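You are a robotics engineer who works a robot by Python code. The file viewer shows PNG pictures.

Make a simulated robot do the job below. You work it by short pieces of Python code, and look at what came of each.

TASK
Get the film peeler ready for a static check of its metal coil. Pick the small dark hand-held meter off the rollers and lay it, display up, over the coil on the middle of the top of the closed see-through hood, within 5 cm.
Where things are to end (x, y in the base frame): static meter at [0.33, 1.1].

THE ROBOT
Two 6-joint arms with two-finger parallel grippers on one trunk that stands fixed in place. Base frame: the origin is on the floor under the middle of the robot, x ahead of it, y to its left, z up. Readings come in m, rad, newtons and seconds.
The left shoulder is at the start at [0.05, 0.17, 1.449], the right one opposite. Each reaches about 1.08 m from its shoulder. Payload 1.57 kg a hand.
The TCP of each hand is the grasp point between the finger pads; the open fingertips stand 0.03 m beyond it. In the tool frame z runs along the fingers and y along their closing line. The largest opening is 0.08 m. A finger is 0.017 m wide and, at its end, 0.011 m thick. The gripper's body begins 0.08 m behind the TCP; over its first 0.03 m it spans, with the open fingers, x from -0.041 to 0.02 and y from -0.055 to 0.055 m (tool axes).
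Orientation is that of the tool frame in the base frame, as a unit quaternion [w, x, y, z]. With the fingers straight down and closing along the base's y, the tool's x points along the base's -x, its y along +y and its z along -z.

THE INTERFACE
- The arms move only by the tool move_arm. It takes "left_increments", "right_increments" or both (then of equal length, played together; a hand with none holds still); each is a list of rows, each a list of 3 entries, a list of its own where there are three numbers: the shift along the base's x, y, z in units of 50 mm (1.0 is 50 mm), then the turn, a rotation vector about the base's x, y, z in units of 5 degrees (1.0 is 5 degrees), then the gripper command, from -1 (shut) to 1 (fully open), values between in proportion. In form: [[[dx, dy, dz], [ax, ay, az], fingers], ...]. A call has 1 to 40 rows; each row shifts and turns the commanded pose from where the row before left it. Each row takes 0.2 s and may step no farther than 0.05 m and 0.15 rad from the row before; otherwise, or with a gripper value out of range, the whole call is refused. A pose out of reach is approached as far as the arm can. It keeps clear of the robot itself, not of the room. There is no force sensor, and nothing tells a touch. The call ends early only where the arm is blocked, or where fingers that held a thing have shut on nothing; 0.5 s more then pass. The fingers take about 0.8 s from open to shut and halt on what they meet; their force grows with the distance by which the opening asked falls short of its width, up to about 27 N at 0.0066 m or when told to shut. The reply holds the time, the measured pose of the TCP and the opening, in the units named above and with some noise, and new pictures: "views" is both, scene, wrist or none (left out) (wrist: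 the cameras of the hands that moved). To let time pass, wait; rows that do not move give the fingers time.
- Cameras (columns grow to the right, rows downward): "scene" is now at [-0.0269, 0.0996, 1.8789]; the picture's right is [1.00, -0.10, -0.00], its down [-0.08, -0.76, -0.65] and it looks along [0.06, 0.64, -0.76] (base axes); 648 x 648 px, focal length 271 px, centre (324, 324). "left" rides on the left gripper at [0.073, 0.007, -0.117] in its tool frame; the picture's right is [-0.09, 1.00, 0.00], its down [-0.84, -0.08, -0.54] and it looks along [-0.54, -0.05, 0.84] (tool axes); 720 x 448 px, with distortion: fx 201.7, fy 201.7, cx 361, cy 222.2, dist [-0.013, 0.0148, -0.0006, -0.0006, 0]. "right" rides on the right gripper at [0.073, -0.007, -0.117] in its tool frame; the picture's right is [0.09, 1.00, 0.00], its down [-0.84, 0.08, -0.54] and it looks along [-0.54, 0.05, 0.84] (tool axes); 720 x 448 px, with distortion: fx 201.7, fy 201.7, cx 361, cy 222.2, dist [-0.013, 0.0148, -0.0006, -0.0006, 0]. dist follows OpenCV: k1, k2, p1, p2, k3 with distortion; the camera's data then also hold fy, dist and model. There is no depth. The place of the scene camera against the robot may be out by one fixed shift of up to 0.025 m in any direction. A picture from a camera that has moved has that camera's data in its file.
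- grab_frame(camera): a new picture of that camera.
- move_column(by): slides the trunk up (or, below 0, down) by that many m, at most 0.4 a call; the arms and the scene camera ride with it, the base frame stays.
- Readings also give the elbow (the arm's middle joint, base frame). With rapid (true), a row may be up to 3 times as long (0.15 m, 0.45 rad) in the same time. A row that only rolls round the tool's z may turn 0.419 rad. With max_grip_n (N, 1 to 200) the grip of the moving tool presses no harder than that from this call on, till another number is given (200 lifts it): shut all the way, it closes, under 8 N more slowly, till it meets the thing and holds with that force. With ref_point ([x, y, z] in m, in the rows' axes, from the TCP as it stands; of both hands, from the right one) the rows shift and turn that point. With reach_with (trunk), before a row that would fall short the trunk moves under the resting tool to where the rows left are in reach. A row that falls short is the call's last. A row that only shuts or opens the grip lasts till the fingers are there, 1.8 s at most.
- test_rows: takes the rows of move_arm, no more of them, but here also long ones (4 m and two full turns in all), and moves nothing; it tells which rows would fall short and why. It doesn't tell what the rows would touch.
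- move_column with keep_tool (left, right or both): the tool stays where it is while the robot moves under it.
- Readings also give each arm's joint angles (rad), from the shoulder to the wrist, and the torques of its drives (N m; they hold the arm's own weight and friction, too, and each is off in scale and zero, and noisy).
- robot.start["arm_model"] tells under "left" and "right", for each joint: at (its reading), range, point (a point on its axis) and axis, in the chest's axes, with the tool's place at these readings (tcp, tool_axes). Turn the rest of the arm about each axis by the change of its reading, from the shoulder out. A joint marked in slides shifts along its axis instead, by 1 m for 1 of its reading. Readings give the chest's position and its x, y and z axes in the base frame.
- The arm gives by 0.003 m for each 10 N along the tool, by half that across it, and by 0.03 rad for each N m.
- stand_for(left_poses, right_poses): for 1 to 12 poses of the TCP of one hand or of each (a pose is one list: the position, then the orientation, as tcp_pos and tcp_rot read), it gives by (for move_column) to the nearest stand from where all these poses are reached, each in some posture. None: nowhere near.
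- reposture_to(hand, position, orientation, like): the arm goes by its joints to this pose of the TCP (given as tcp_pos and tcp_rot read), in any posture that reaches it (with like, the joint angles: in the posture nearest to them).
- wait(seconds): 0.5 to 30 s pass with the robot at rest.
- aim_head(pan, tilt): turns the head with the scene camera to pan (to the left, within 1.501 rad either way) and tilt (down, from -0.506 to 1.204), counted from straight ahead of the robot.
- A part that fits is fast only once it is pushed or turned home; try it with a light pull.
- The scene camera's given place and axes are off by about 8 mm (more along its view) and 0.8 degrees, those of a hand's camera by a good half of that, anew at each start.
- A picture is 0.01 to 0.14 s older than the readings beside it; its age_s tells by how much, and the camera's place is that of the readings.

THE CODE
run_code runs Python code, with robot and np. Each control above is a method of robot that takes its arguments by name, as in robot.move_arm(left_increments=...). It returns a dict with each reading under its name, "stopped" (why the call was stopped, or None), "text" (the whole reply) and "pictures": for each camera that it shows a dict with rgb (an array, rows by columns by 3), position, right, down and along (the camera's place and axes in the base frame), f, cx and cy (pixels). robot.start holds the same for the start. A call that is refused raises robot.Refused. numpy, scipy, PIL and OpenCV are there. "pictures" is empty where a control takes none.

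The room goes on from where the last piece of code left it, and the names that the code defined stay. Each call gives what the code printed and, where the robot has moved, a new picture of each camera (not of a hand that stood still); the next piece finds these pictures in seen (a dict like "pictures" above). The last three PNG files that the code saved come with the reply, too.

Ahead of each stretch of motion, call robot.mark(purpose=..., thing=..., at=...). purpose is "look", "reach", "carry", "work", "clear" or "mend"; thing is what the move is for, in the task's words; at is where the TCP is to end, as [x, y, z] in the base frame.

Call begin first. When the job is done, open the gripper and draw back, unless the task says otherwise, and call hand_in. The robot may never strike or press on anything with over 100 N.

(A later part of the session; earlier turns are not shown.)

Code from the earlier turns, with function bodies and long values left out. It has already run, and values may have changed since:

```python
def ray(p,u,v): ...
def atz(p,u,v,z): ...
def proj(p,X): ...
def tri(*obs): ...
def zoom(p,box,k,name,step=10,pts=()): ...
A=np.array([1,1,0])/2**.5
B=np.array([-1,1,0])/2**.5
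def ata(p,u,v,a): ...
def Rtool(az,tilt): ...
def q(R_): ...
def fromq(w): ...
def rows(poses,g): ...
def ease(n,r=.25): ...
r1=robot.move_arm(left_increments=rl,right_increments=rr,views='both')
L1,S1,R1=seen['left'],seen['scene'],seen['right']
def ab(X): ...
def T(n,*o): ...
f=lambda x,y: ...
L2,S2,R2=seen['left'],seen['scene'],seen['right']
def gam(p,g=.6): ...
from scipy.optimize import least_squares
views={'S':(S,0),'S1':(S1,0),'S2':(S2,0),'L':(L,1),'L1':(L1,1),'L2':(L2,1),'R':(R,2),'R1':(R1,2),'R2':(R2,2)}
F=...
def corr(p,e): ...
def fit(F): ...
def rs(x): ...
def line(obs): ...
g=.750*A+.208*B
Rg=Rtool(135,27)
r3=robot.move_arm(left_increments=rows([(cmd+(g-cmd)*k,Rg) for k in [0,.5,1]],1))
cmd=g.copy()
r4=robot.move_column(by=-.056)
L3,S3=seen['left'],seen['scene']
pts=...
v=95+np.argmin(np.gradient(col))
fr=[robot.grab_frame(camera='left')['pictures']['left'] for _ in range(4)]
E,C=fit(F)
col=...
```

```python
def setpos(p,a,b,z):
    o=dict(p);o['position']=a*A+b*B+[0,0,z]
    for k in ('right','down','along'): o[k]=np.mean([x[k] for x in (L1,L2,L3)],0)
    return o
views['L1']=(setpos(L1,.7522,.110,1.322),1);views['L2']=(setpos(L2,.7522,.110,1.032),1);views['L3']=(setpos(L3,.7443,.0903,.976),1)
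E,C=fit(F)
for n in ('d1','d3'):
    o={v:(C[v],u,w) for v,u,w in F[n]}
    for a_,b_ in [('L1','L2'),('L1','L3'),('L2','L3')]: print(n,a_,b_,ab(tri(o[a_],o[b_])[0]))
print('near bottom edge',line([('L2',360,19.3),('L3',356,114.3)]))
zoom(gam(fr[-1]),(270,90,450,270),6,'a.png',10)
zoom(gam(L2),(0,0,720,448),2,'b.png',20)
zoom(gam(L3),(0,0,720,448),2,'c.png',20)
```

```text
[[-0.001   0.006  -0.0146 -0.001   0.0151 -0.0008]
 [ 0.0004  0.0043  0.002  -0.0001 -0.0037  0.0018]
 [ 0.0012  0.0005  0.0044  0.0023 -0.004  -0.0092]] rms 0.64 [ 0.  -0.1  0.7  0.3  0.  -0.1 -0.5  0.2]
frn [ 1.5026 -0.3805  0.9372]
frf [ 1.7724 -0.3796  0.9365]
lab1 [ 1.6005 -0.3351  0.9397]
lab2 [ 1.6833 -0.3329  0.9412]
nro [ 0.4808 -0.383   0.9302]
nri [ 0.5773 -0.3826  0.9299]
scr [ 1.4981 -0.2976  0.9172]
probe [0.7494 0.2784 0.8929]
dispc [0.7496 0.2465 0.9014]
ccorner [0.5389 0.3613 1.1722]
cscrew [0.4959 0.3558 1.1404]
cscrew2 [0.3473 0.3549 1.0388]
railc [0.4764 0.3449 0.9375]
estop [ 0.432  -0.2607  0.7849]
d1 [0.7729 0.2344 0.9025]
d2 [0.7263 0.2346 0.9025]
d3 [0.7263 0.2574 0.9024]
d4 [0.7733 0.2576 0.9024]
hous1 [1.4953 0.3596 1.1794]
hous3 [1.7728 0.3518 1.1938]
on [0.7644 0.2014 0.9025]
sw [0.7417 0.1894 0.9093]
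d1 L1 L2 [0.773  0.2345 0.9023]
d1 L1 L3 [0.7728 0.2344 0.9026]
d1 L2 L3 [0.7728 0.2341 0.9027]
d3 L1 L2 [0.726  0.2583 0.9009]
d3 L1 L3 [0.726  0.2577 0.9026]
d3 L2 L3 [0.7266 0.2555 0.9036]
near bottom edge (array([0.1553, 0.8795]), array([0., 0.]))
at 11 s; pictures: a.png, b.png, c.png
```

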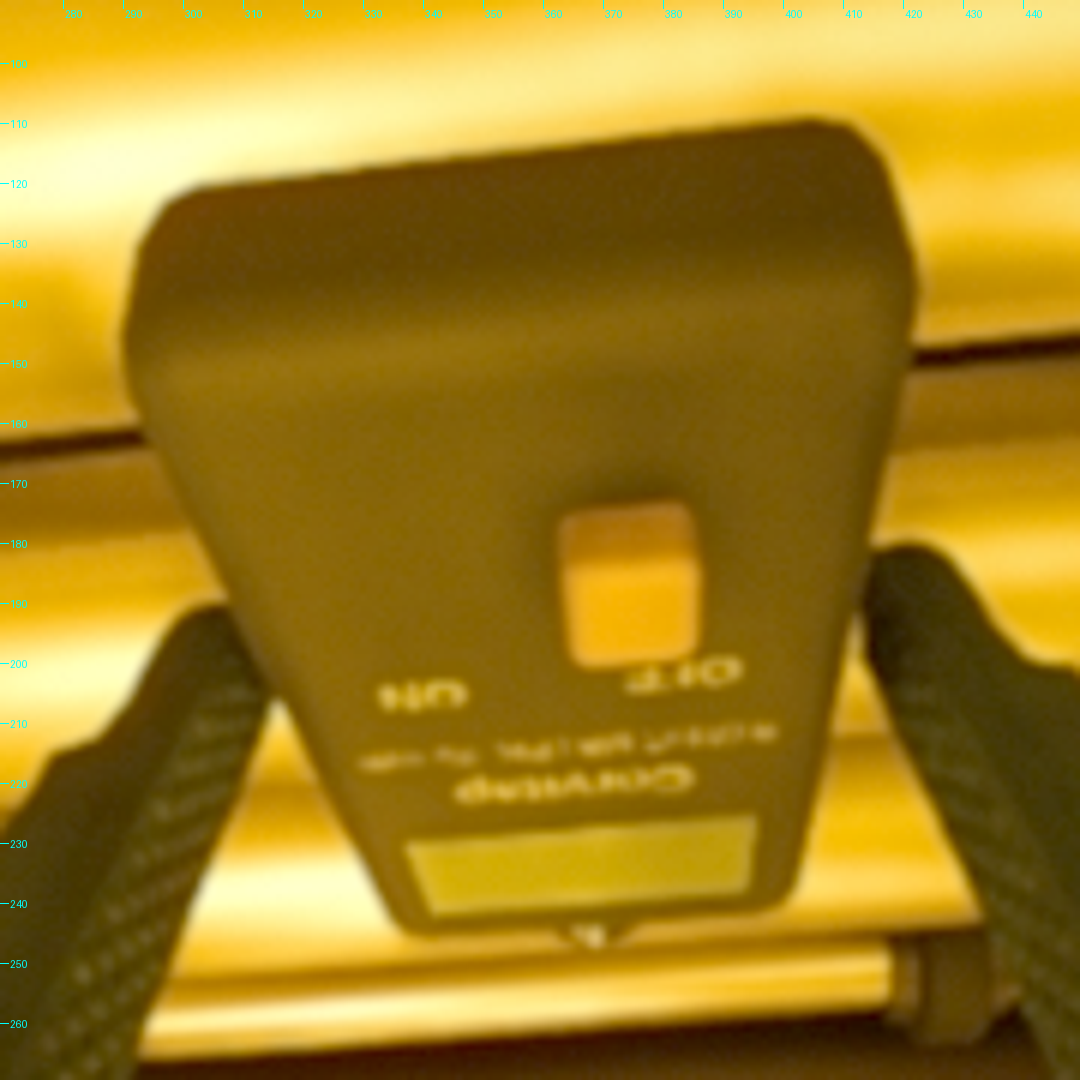

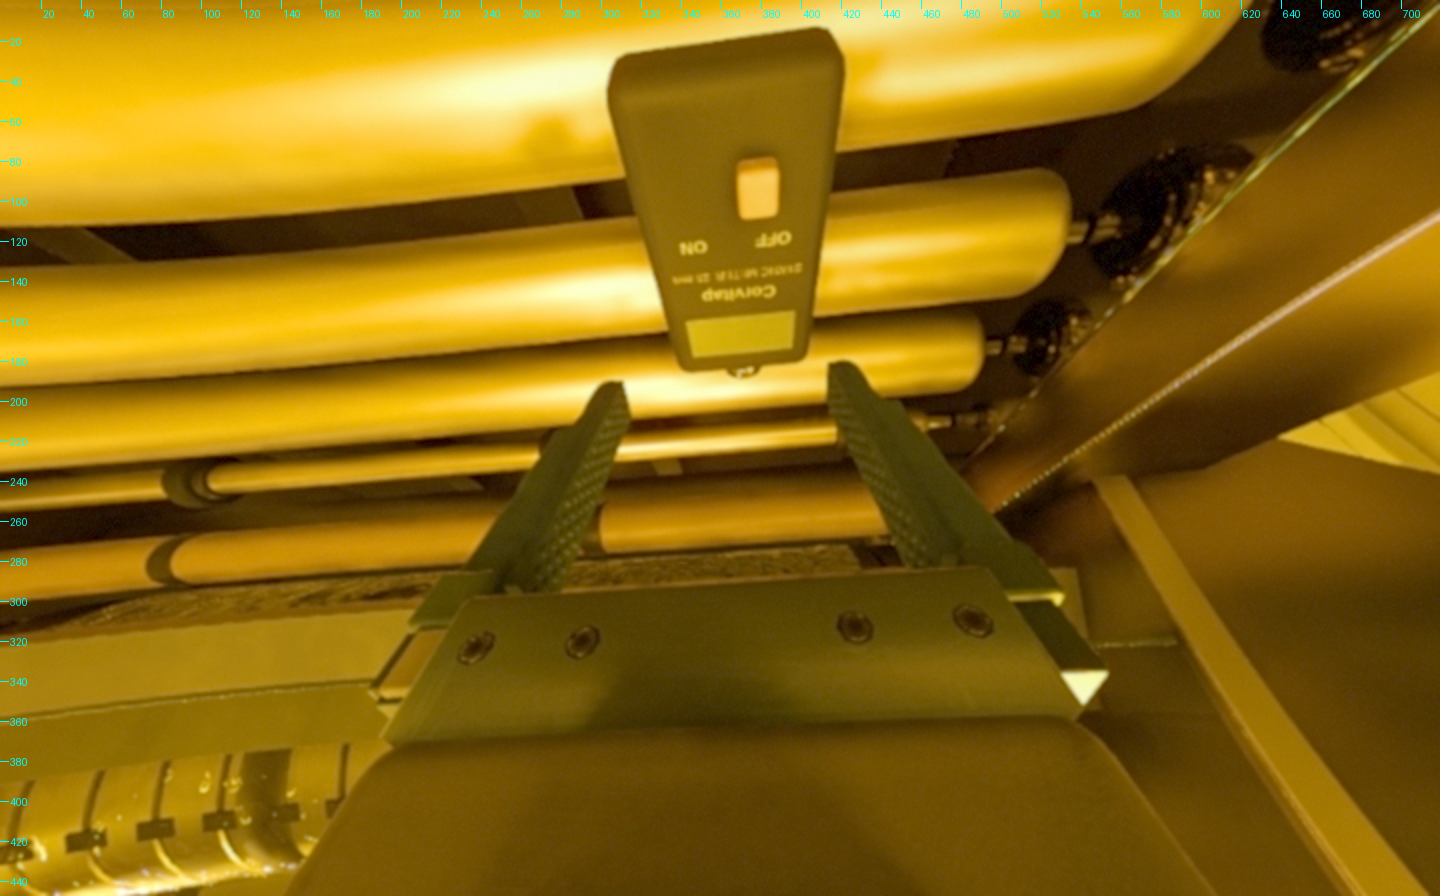

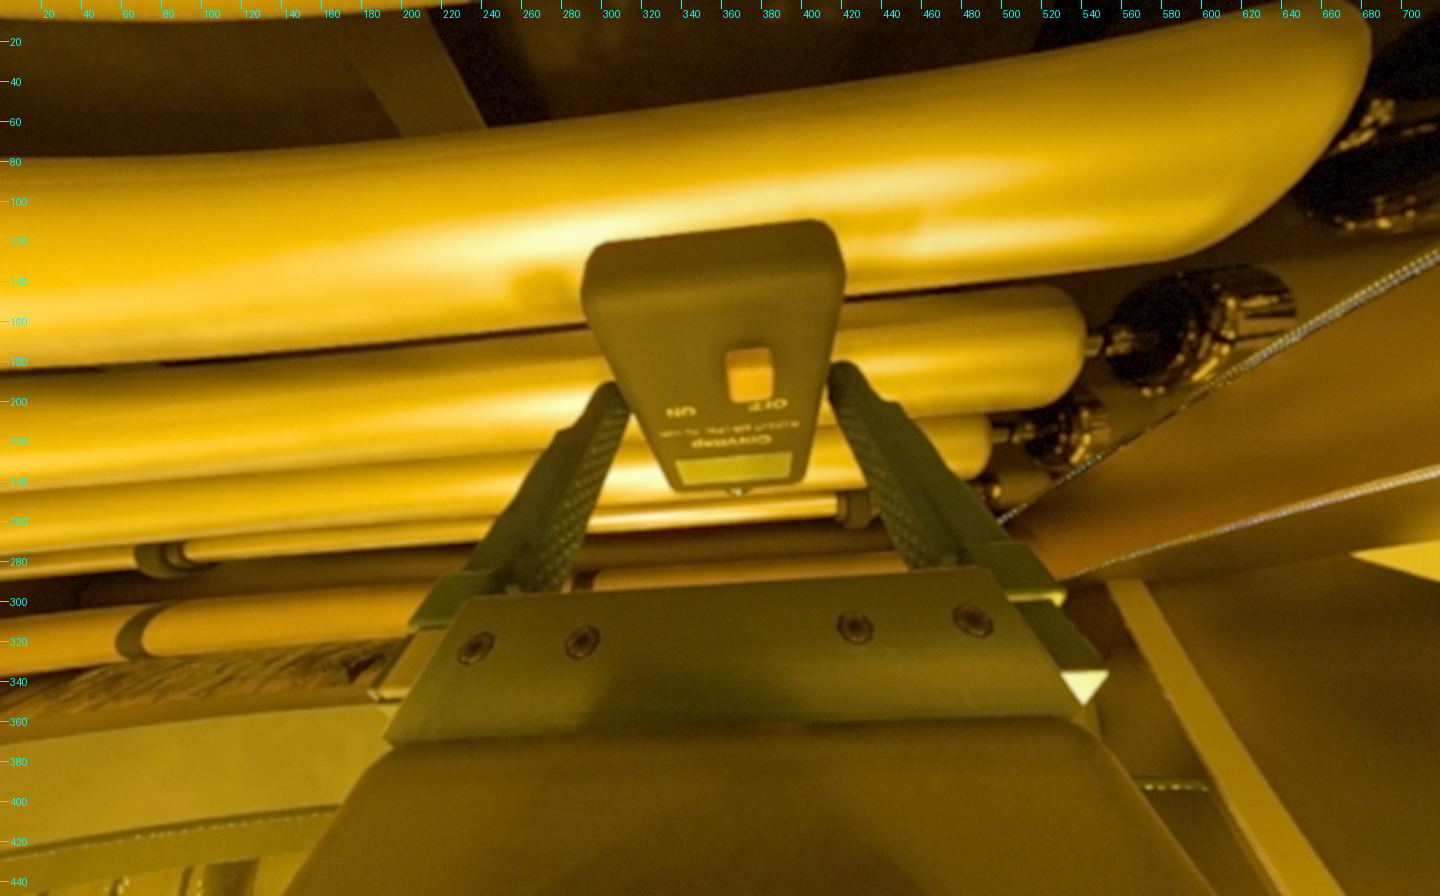

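```python
obs=[('L2',270,93,0,1),('L2',450,71,0,1),('L2',270,112,1,-1),('L2',450,91.5,1,-1),('L2',270,171,1,1),('L2',450,154,1,1),('L2',270,213,2,1),('L2',450,197,2,1),
('L1',300,11,1,-1),('L1',300,57,1,1),('L1',400,44,1,1),('L1',300,102,2,1),('L1',400,90,2,1),('L1',300,68,2,-1),('L1',400,57,2,-1),
('L3',250,62.5,0,-1),('L3',470,34,0,-1),('L3',250,165,0,1),('L3',470,142,0,1),('L3',250,168.5,1,-1),('L3',470,146.5,1,-1),('L3',250,225,1,1),('L3',470,207,1,1)]
o=least_squares(rs,[.18,.08,.84,.03]);print(o.x.round(4),'top',o.x[2]+o.x[3],(o.fun*1000).round(1))
print('hood front edge',line([('L1',495,211),('L1',195,236),('L1',45,246),('S',445,230.5),('S2',468,168),('S2',435,196)]))
print('hood back edge',line([('L1',170,296),('L1',210,293),('S',273,284),('S',352,227),('S2',261,213.5),('S2',330,179.5),('S2',402,141)]))
print('far top edge',line([('L1',350,56.3),('L2',355,184.6),('L3',350,244.8)]))
```

```text
[0.1707 0.0805 0.8471 0.0286] top 0.8757666862625688 [-0.3 -0.5 -0.3 -0.2 -0.1  0.6  0.1 -0.4  0.4  0.4  0.3  0.2 -0.5 -1.4
  1.1 -0.1  0.1  0.3 -0.2  0.3  0.2 -0.3  0.2]
hood front edge (array([0.3696, 1.175 ]), array([-0.9, -1.3,  1.9, -0.7, -0.2,  1.1]))
hood back edge (array([0.732 , 1.1766]), array([-2.1, -1.7, -1.4, -3.9,  1.2,  5.8,  1.6]))
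far top edge (array([0.271 , 0.8996]), array([-0.2,  0.5, -0.4]))
at 11 s; pictures: none, as the robot has not moved
```

```python
r5=robot.move_arm(left_increments=[[[0,0,0],[0,0,0],-1]],max_grip_n=22)
print(r5['text'])
```

```text
time_s: 12.5
left_tcp_pos: [0.3832, 0.6781, 0.9064]
left_tcp_rot: [-0.089, 0.898, -0.373, -0.216]
left_opening: 0.0659
left_joint angles: [0.826, 0.0, 0.082, 0.113, -0.473, -1.553, 1.532]
left_joint torques: [-0.44, -0.01, -1.54, -1.51, -0.12, -0.24, -0.01]
left_elbow: [0.3861, 0.531, 1.1025]
right_tcp_pos: [0.583, -0.1707, 0.8818]
right_tcp_rot: [-0.001, 0.0, 1.0, -0.001]
right_opening: 0.0801
right_joint angles: [0.0, 0.0, 0.049, 0.084, 0.0, -1.573, 0.0]
right_joint torques: [-0.01, 0.03, 0.05, 0.14, -0.01, -0.03, -0.01]
right_elbow: [0.4827, -0.1674, 1.1002]
left joints allow a turn about the tool's z of: [4.538, -1.396]
trunk travel left (down, up): [-0.608, 0.362]
chest position: [0.0009, 0.0016, 1.1024]
chest axes: [[1.0, 0.0, -0.0009], [0.0, 1.0, -0.0006], [0.0009, 0.0006, 1.0]]
head pan, tilt: [1.473, 0.869]
at 13 s; pictures: scene, left
```

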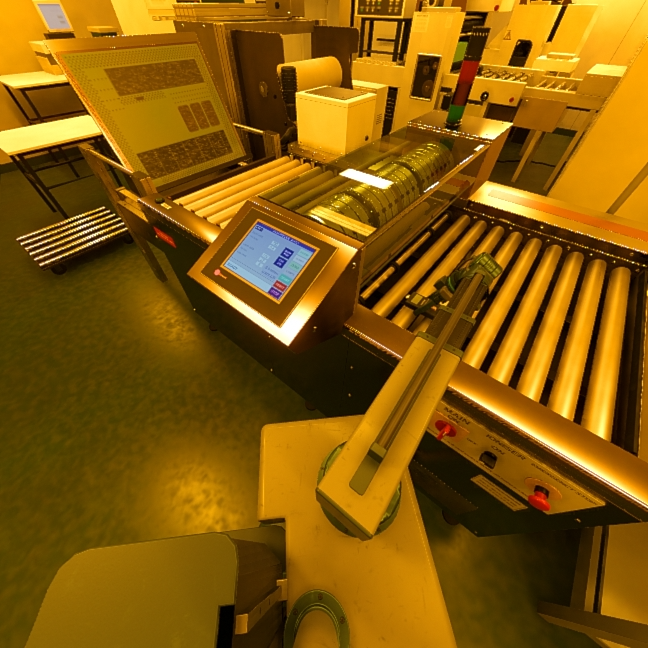

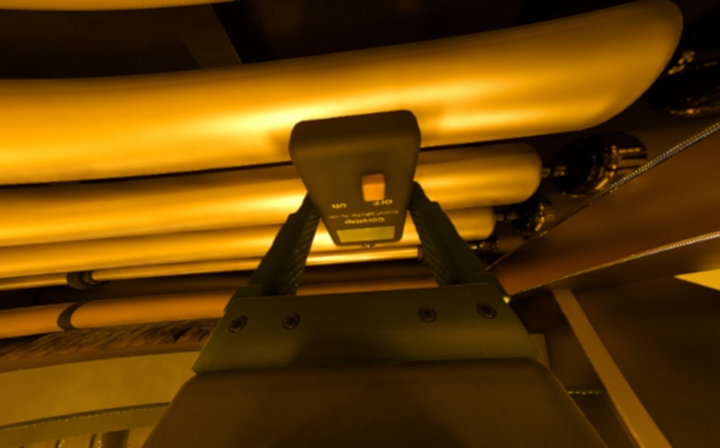

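```python
L4=seen['left']
robot.mark(purpose='carry',thing='static meter',at=[.328,1.095,1.207])
r6=robot.move_column(by=.335)
print(r6['text'])
```

```text
time_s: 16.8
left_tcp_pos: [0.3837, 0.6792, 1.2411]
left_tcp_rot: [-0.09, 0.898, -0.373, -0.216]
left_opening: 0.0659
left_joint angles: [0.827, 0.0, 0.08, 0.113, -0.473, -1.552, 1.532]
left_joint torques: [-0.59, -0.02, 0.22, 0.29, -0.64, -0.04, 0.05]
left_elbow: [0.3822, 0.5314, 1.4382]
right_tcp_pos: [0.584, -0.1683, 1.2165]
right_tcp_rot: [-0.001, 0.0, 1.0, -0.001]
right_opening: 0.0801
right_joint angles: [0.0, 0.0, 0.049, 0.084, 0.0, -1.573, 0.0]
right_joint torques: [-0.03, 0.03, -0.21, -0.23, -0.03, -0.04, -0.01]
right_elbow: [0.486, -0.1718, 1.4384]
trunk travel left (down, up): [-0.943, 0.027]
chest position: [0.0014, 0.0013, 1.4366]
chest axes: [[1.0, 0.0, -0.001], [0.0, 1.0, -0.0008], [0.001, 0.0008, 1.0]]
head pan, tilt: [1.473, 0.869]
at 17 s; pictures: scene, right, left
```

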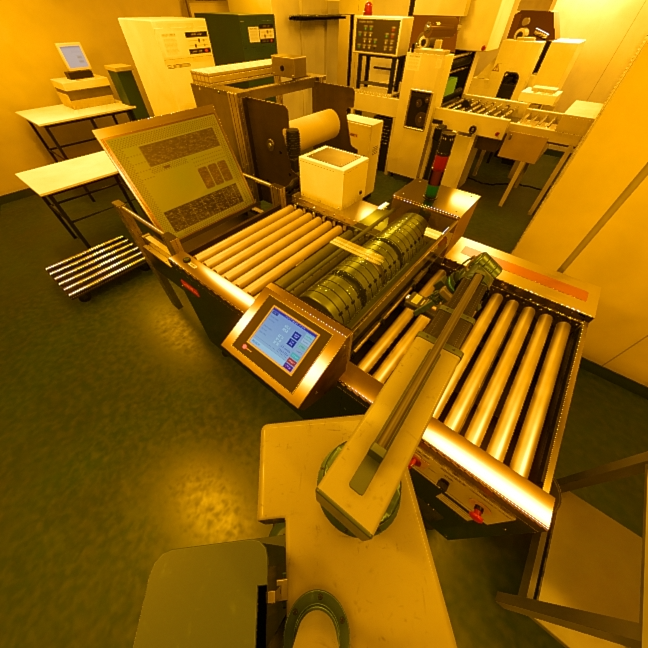

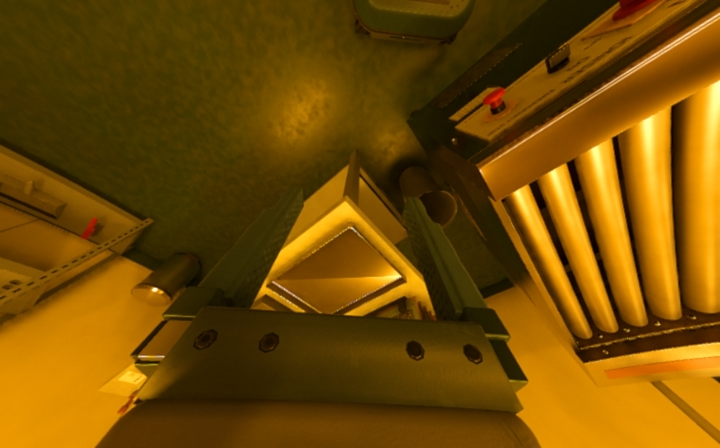

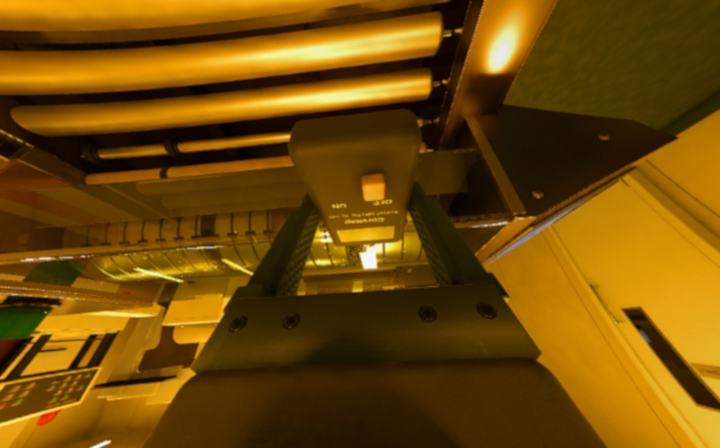

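```python
L5,S5=seen['left'],seen['scene']
tg=np.array([.33,1.0945,0])
rw=rows([(cmd+(tg-cmd)*k,Rtool(135-45*k,27)) for k in ease(16,.3)],-1)
t=robot.test_rows(left_increments=rw)['text'];print(t)
assert 'every row' in t
r7=robot.move_arm(left_increments=rw);cmd=tg.copy()
print(r7['text'])
```

```text
every row is in reach
time_s: 20.3
left_tcp_pos: [0.3296, 1.0969, 1.24]
left_tcp_rot: [-0.165, 0.689, -0.686, -0.165]
left_opening: 0.0659
left_joint angles: [1.246, 0.0, 0.232, 0.237, -0.164, -1.126, 0.368]
left_joint torques: [0.11, -0.01, -0.86, -0.01, -0.17, 0.46, 0.02]
left_elbow: [0.2964, 0.9016, 1.4383]
right_tcp_pos: [0.5837, -0.1675, 1.2186]
right_tcp_rot: [-0.001, 0.0, 1.0, -0.001]
right_opening: 0.0801
right_joint angles: [0.002, 0.0, 0.049, 0.084, 0.0, -1.573, -0.002]
right_joint torques: [-0.05, 0.02, -0.01, -0.05, -0.02, -0.03, 0.0]
right_elbow: [0.4797, -0.1715, 1.4388]
left joints allow a turn about the tool's z of: [3.316, -2.618]
trunk travel left (down, up): [-0.943, 0.027]
chest position: [0.0004, 0.0023, 1.4389]
chest axes: [[1.0, 0.0, -0.0009], [0.0, 1.0, -0.0016], [0.0009, 0.0016, 1.0]]
head pan, tilt: [1.473, 0.869]
at 20 s; pictures: scene, left
```

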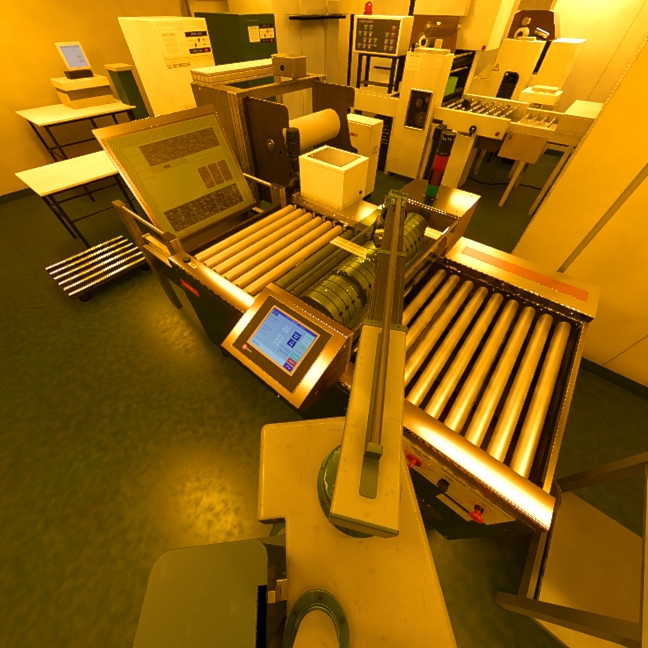

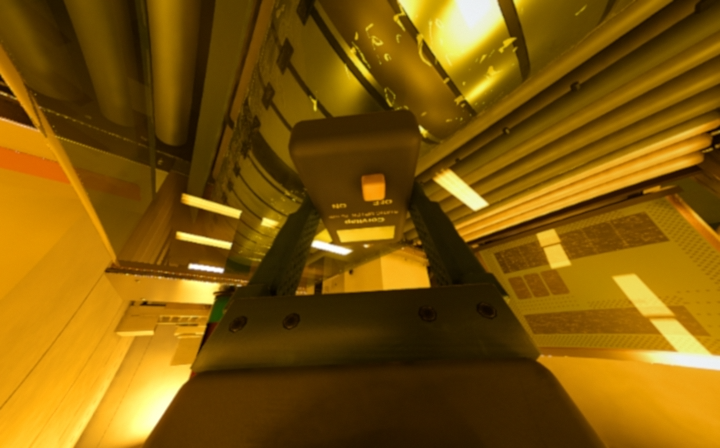

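```python
L6,S6=seen['left'],seen['scene']
C['L5']=corr(L5,E[1]);C['L6']=corr(L6,E[1]);C['S6']=corr(S6,E[0]);C['S3']=corr(S3,E[0])
pts=[proj(C['L6'],a*A+b*B+[0,0,1.175]) for a in (1.0,1.1,1.2,1.3,1.4,1.48) for b in (.3696,.732)]+[proj(C['L6'],a*A+.732*B+[0,0,1.175]) for a in (.6,.7,.8,.9)]
zoom(gam(L6),(0,20,300,330),4,'a.png',10,pts)
zoom(gam(L6),(400,40,720,300),4,'b.png',10,pts)
zoom(gam(L6),(240,0,480,260),5,'c.png',10)
```

```text
at 20 s; pictures: a.png, b.png, c.png
```

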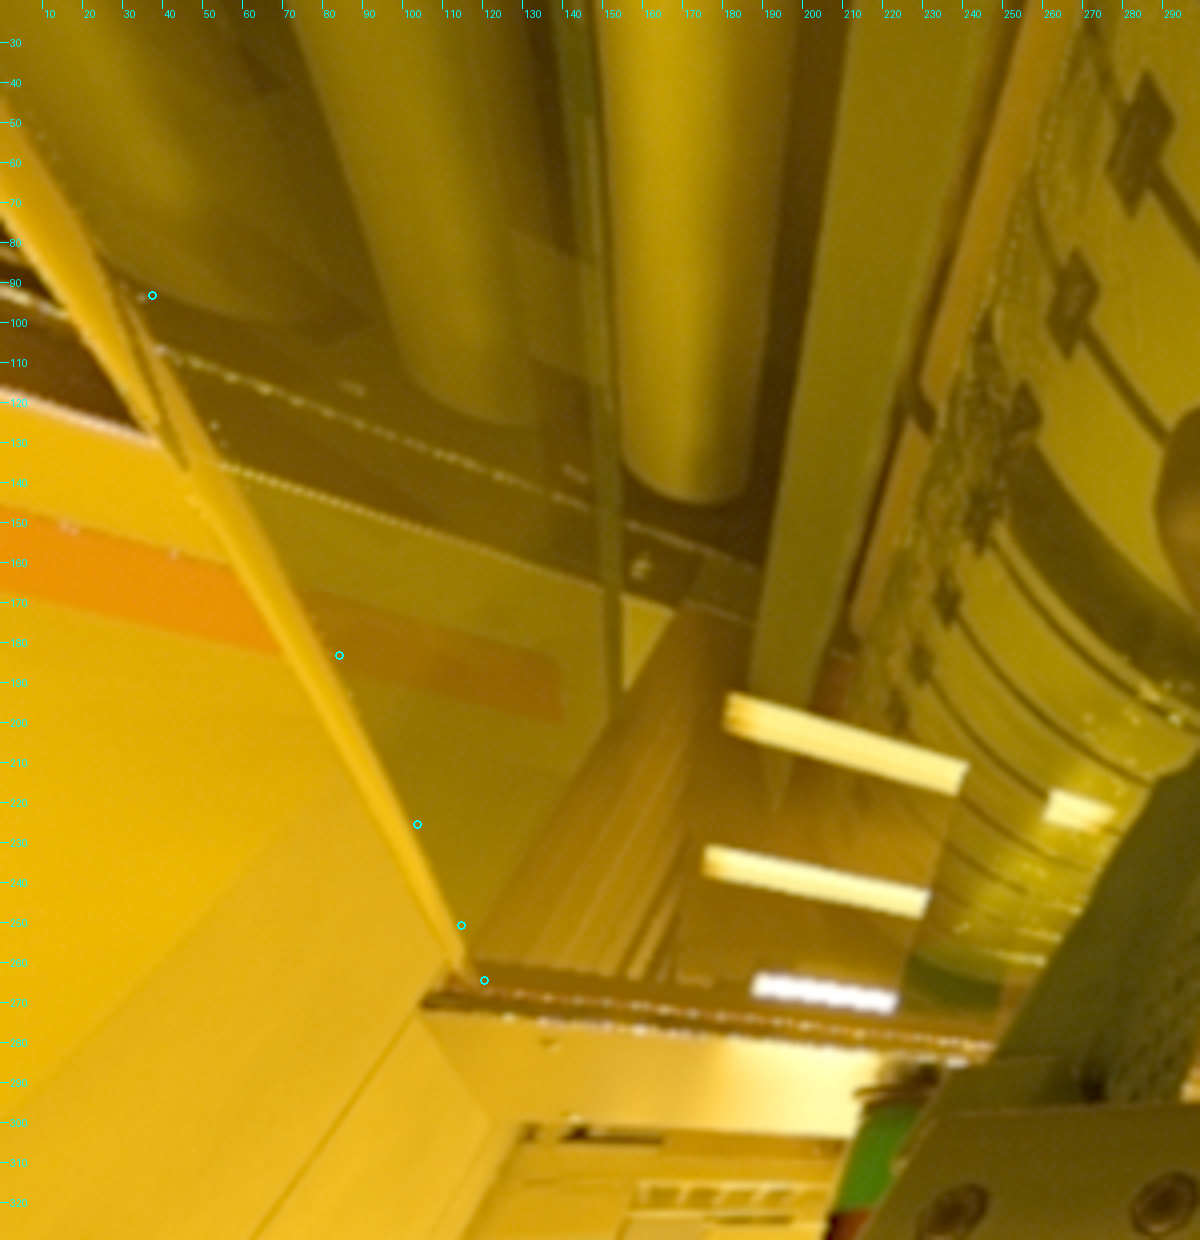

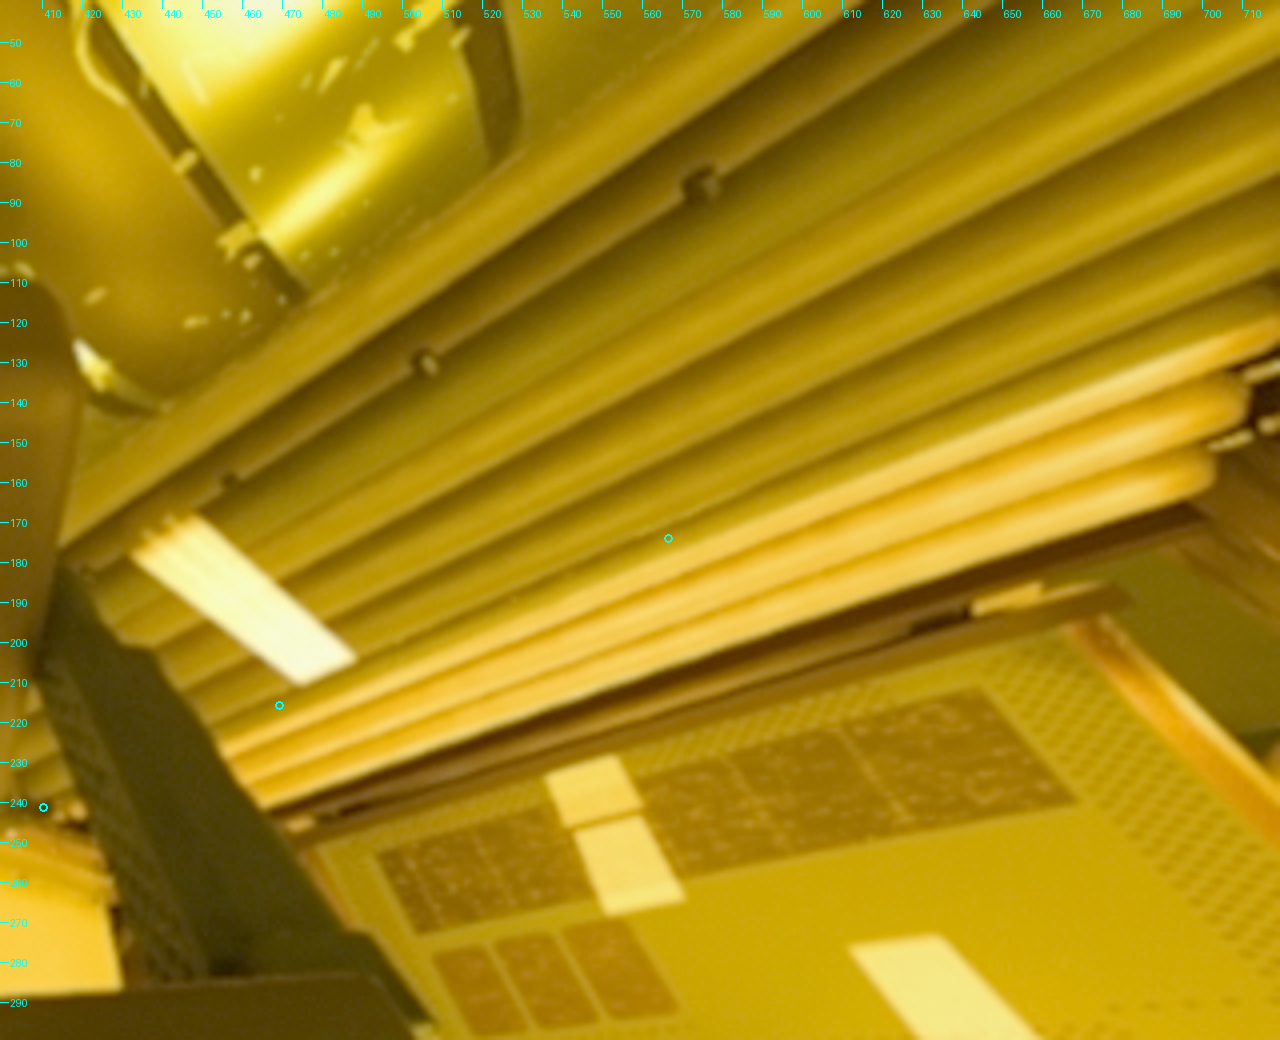

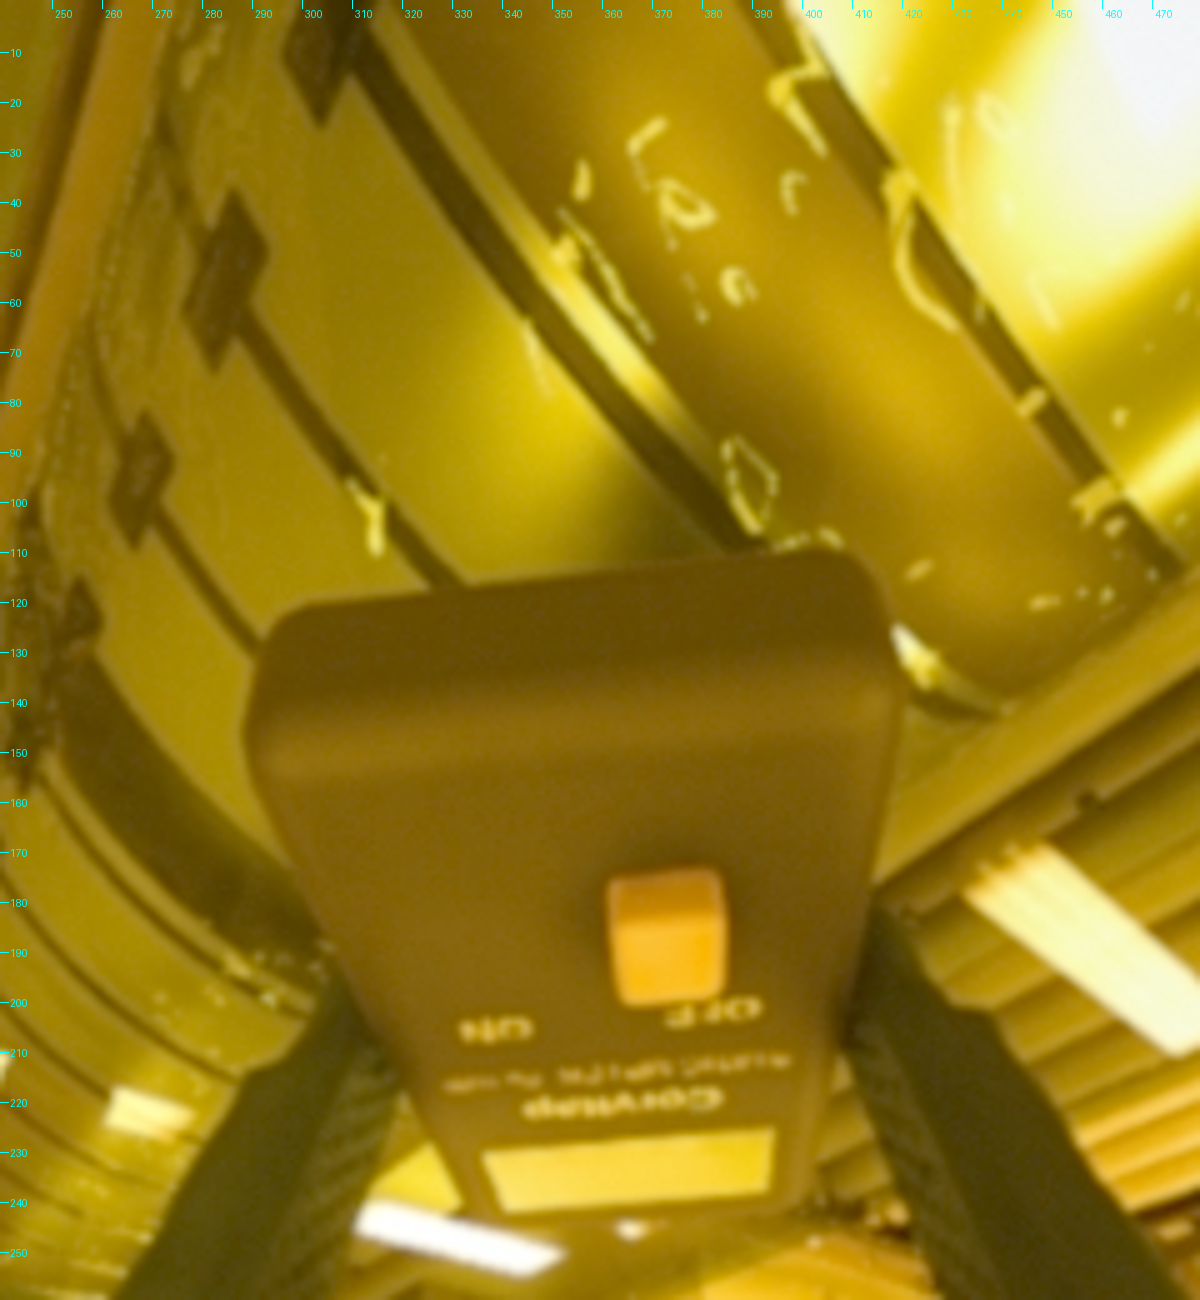

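```python
print('front top boundary',line([('L1',195,238),('L1',45,248.5),('L1',495,213.5),('L6',35,98),('L6',80,178),('L6',102,227)]))
print('back edge',line([('L1',170,296),('L1',210,293),('L6',454,226),('L6',560,182),('L6',680,132)]))
print('back edge all',line([('L1',170,296),('L1',210,293),('L6',454,226),('L6',560,182),('L6',680,132),('S',273,284),('S',352,227),('S2',261,213.5),('S2',330,179.5)]))
print(ab(tri((C['L6'],105,272),(C['S'],458.5,219),(C['S2'],485,155.5))[0]))
for uv in [(125,267),(200,275),(127,274),(200,280.5),(130,260),(200,267)]:
    o,d=ray(C['L6'],*uv);print(uv,[ab(o+d*(a-o@A)/(d@A)) for a in (1.485,1.495)])
zoom(gam(L5),(0,220,300,350),5,'a.png',10)
zoom(gam(L5),(420,160,600,300),7,'b.png',10)
```

```text
front top boundary (array([0.3705, 1.1786]), array([-0.8,  1.7, -0.8,  0.2, -0.5,  0.3]))
back edge (array([0.7365, 1.1774]), array([-0.2,  0.2, -0.3, -0.6,  0.8]))
back edge all (array([0.7317, 1.1781]), array([-0.7, -0.3, -1.9, -2.2, -0.8, -0.6, -3. ,  2.4,  6.9]))
[1.4807 0.357  1.1866]
(125, 267) [array([1.485 , 0.3752, 1.1771]), array([1.495 , 0.3736, 1.1746])]
(200, 275) [array([1.485 , 0.486 , 1.1764]), array([1.495 , 0.4863, 1.1739])]
(127, 274) [array([1.485 , 0.3823, 1.1891]), array([1.495 , 0.3808, 1.1869])]
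(200, 280.5) [array([1.485 , 0.4894, 1.1879]), array([1.495 , 0.4899, 1.1857])]
(130, 260) [array([1.485 , 0.3761, 1.1634]), array([1.495 , 0.3745, 1.1607])]
(200, 267) [array([1.485 , 0.4808, 1.1593]), array([1.495 , 0.4811, 1.1565])]
at 20 s; pictures: a.png, b.png
```

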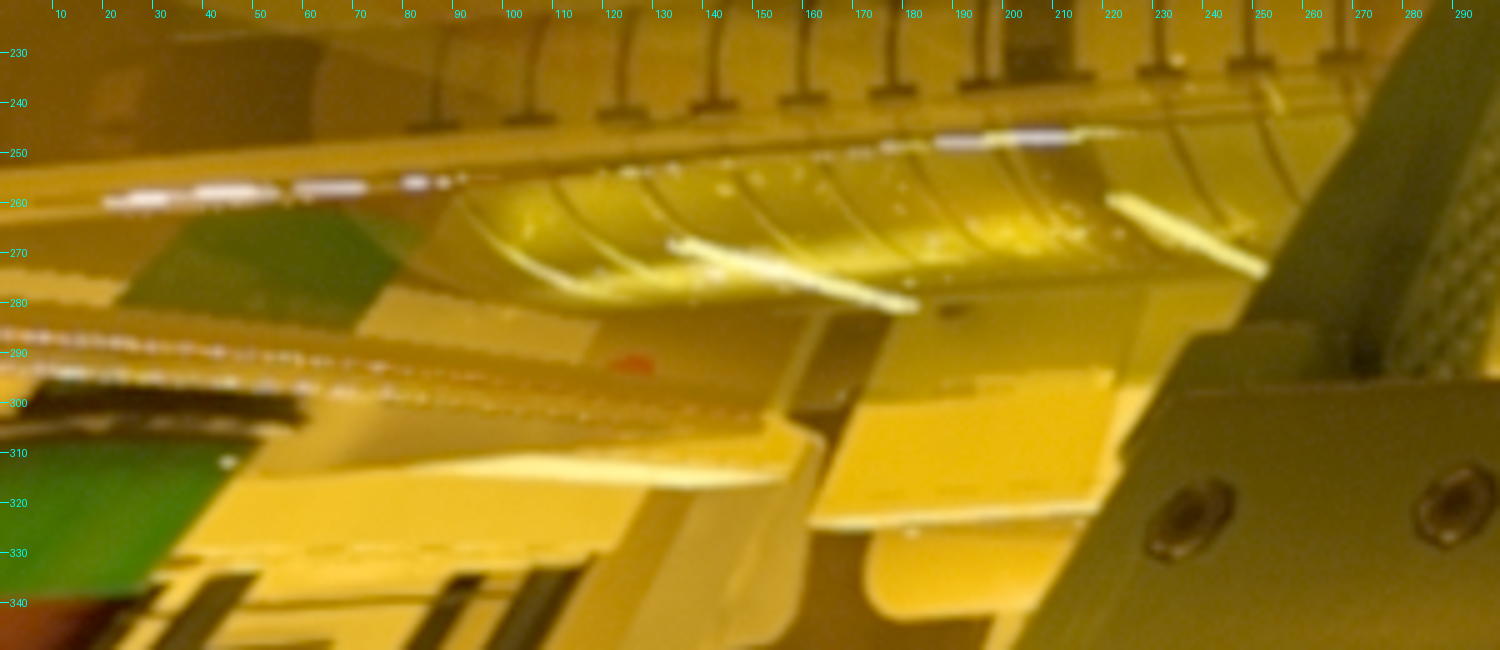

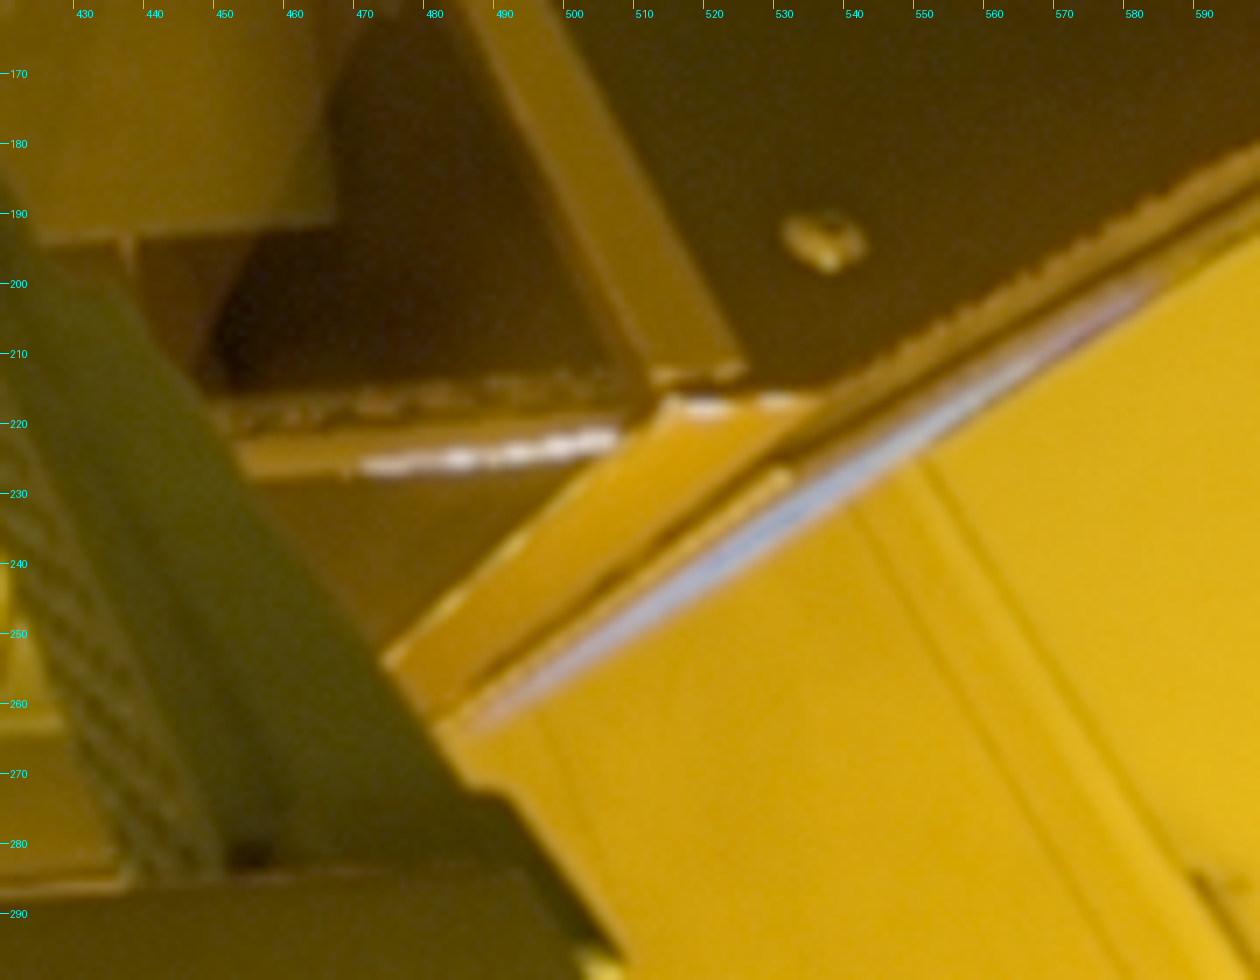

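```python
robot.mark(purpose='carry',thing='static meter',at=[.33,1.096,1.208])
r8=robot.move_column(by=-.032)
print(r8['text'])
```

```text
time_s: 21.5
left_tcp_pos: [0.3294, 1.0962, 1.21]
left_tcp_rot: [0.165, -0.687, 0.688, 0.166]
left_opening: 0.0659
left_joint angles: [1.244, 0.0, 0.232, 0.237, -0.164, -1.124, 0.365]
left_joint torques: [-0.34, 0.0, -0.14, -0.13, -0.19, 0.55, -0.02]
left_elbow: [0.2975, 0.901, 1.4069]
right_tcp_pos: [0.5841, -0.1691, 1.1885]
right_tcp_rot: [-0.001, 0.0, 1.0, -0.001]
right_opening: 0.0801
right_joint angles: [0.0, 0.0, 0.049, 0.084, 0.0, -1.573, 0.0]
right_joint torques: [0.4, 0.03, -0.22, -0.24, 0.0, -0.02, -0.04]
right_elbow: [0.4809, -0.1684, 1.4083]
trunk travel left (down, up): [-0.914, 0.056]
chest position: [0.0005, 0.0013, 1.4091]
chest axes: [[1.0, 0.0, -0.0009], [0.0, 1.0, -0.0014], [0.0009, 0.0014, 1.0]]
head pan, tilt: [1.473, 0.869]
stopped: the arm was blocked; the commanded pose is now the measured one
at 22 s; pictures: scene, right, left
```

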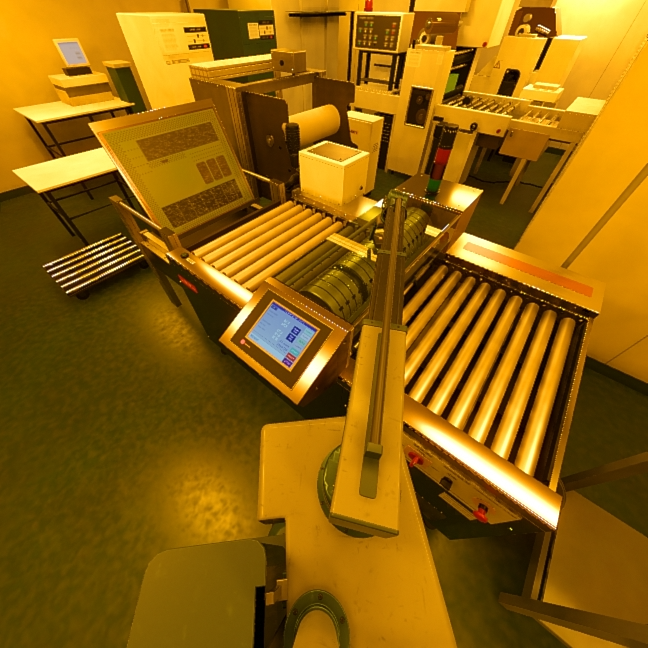

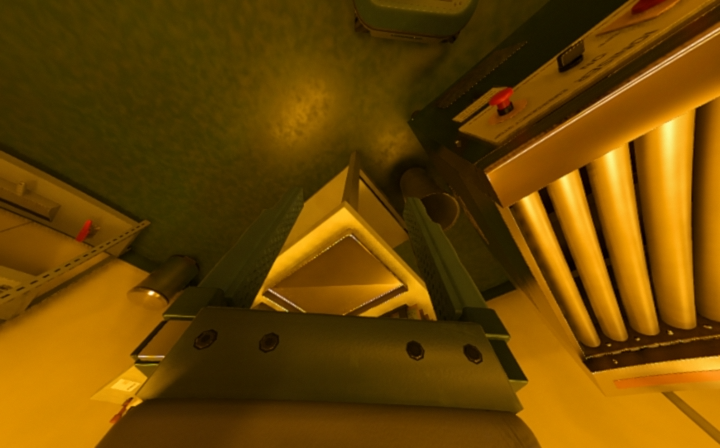

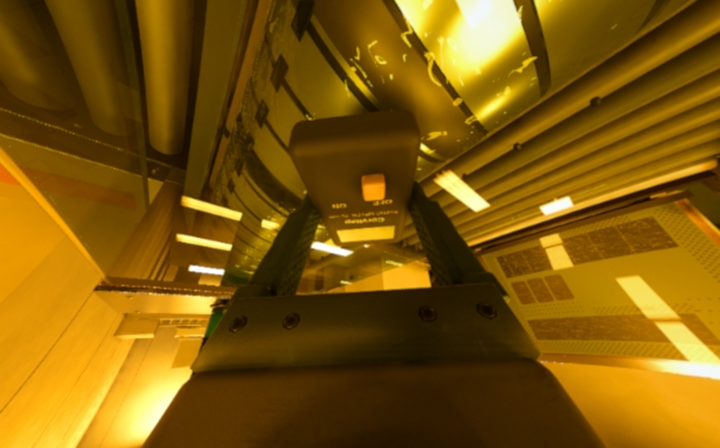

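```python
L7=seen['left']
robot.mark(purpose='clear',thing='static meter',at=[.33,1.096,1.26])
r9=robot.move_arm(left_increments=[[[0,0,0],[0,0,0],1]])
print(r9['text'])
```

```text
time_s: 22.3
left_tcp_pos: [0.3293, 1.0964, 1.21]
left_tcp_rot: [-0.163, 0.688, -0.687, -0.165]
left_opening: 0.0795
left_joint angles: [1.244, 0.0, 0.234, 0.237, -0.164, -1.126, 0.363]
left_joint torques: [0.03, -0.01, 0.18, 0.34, -0.15, 0.38, 0.0]
left_elbow: [0.2956, 0.9003, 1.4095]
right_tcp_pos: [0.584, -0.1693, 1.1886]
right_tcp_rot: [-0.001, 0.0, 1.0, -0.001]
right_opening: 0.0801
right_joint angles: [0.0, 0.0, 0.049, 0.084, 0.0, -1.573, 0.0]
right_joint torques: [-0.41, 0.03, -0.26, -0.05, -0.03, -0.03, 0.01]
right_elbow: [0.4809, -0.1684, 1.4083]
left joints allow a turn about the tool's z of: [3.316, -2.618]
trunk travel left (down, up): [-0.914, 0.056]
chest position: [0.0005, 0.0011, 1.4092]
chest axes: [[1.0, 0.0, -0.0008], [0.0, 1.0, -0.0013], [0.0008, 0.0013, 1.0]]
head pan, tilt: [1.473, 0.869]
at 22 s; pictures: scene, left
```

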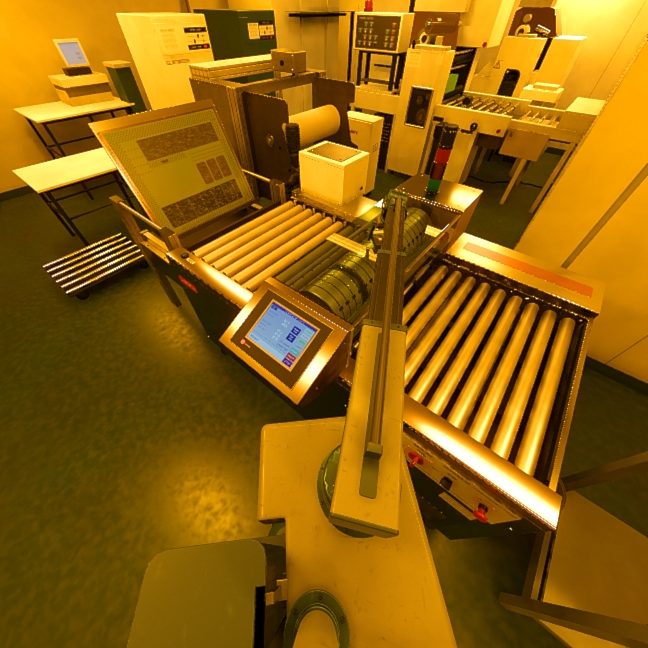

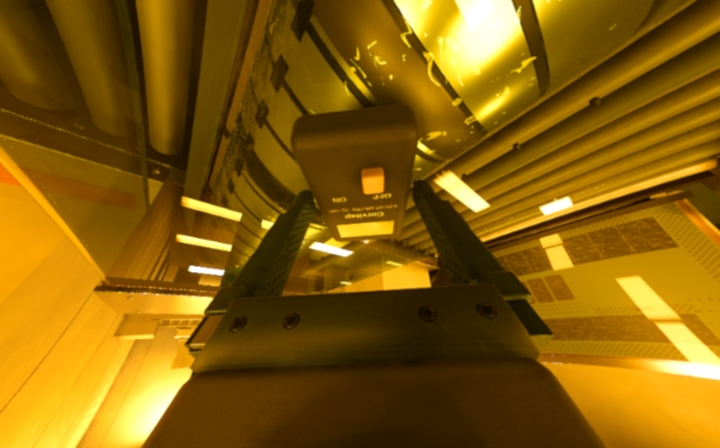

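```python
L8=seen['left']
robot.mark(purpose='clear',thing='static meter',at=[.36,.88,1.26])
r10=robot.move_column(by=.05)
print(r10['stopped'],r10['left_tcp_pos'])
assert r10['stopped'] is None
r11=robot.move_arm(left_increments=rows([(np.array([.03,-.215,0])*k,Rg) for k in ease(8,.35)],1))
print(r11['text'])
```

```text
None [0.3293, 1.0973, 1.2596]
time_s: 25.6
left_tcp_pos: [0.3596, 0.8802, 1.2621]
left_tcp_rot: [-0.166, 0.687, -0.687, -0.167]
left_opening: 0.0795
left_joint angles: [1.101, 0.0, 0.14, 0.143, -0.23, -1.15, 0.52]
left_joint torques: [-0.09, -0.01, 0.2, 0.28, -0.16, 0.29, -0.01]
left_elbow: [0.3122, 0.6897, 1.457]
right_tcp_pos: [0.5851, -0.1689, 1.2369]
right_tcp_rot: [-0.001, 0.0, 1.0, -0.001]
right_opening: 0.0801
right_joint angles: [0.0, 0.0, 0.049, 0.084, 0.0, -1.573, 0.0]
right_joint torques: [0.19, 0.03, 0.02, -0.25, -0.01, -0.03, -0.02]
right_elbow: [0.4812, -0.1698, 1.4572]
left joints allow a turn about the tool's z of: [3.491, -2.443]
trunk travel left (down, up): [-0.964, 0.006]
chest position: [0.0011, 0.0021, 1.4576]
chest axes: [[1.0, 0.0, -0.0009], [0.0, 1.0, -0.001], [0.0009, 0.001, 1.0]]
head pan, tilt: [1.473, 0.869]
at 26 s; pictures: scene, right, left
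```

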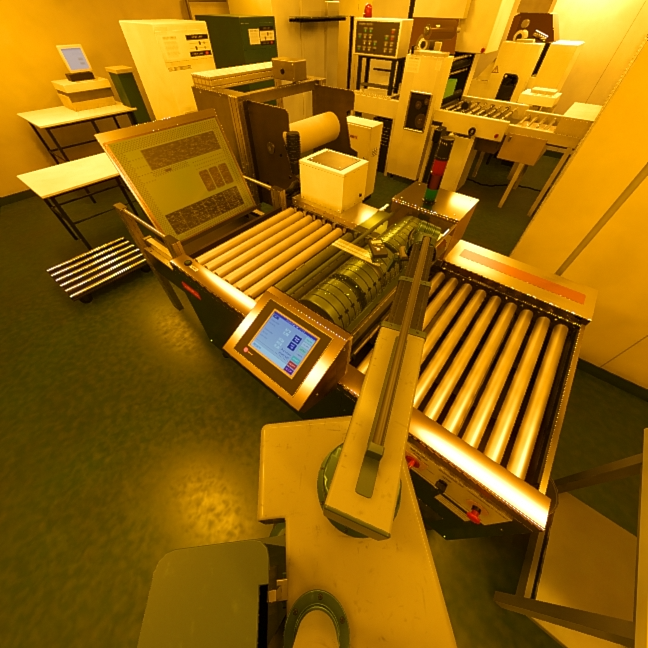

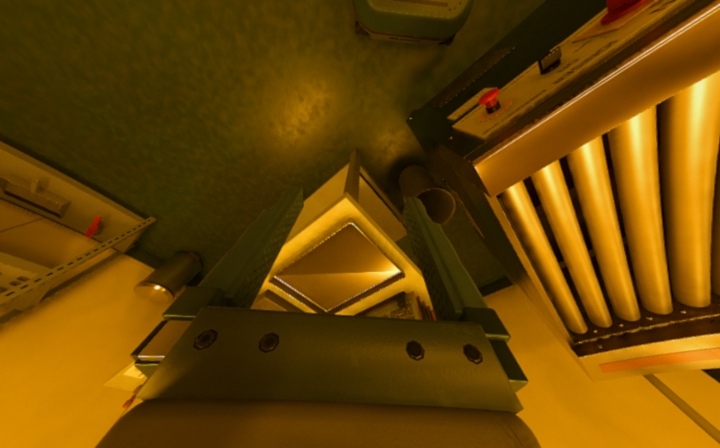

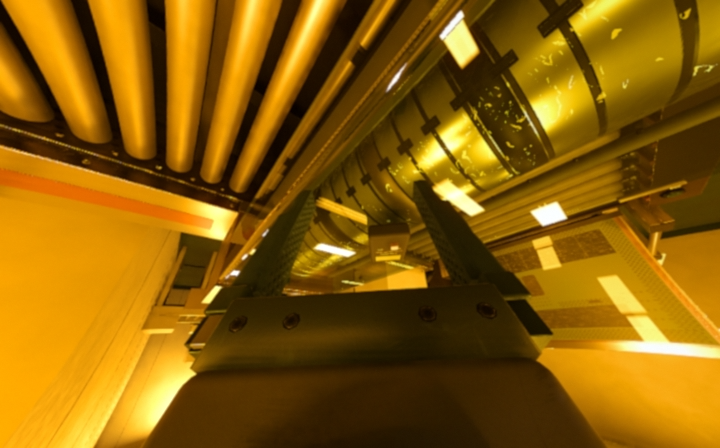

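```python
L9,S9=corr(seen['left'],E[1]),corr(seen['scene'],E[0])
box=[[.33+dx,1.1+dy,1.201] for dx in (-.033,.033) for dy in (-.058,.058)]
zoom(gam(L9),(340,200,440,290),10,'a.png',10,[proj(L9,x) for x in box])
zoom(gam(S9),(340,210,430,290),12,'b.png',10,[proj(S9,x) for x in box])
print(atz(S9,379.5,248.5,1.2),atz(L9,388.5,257.5,1.201))
```

```text
[0.32924713 1.07816404 1.2       ] [0.32532526 1.14521457 1.201     ]
at 26 s; pictures: a.png, b.png
```

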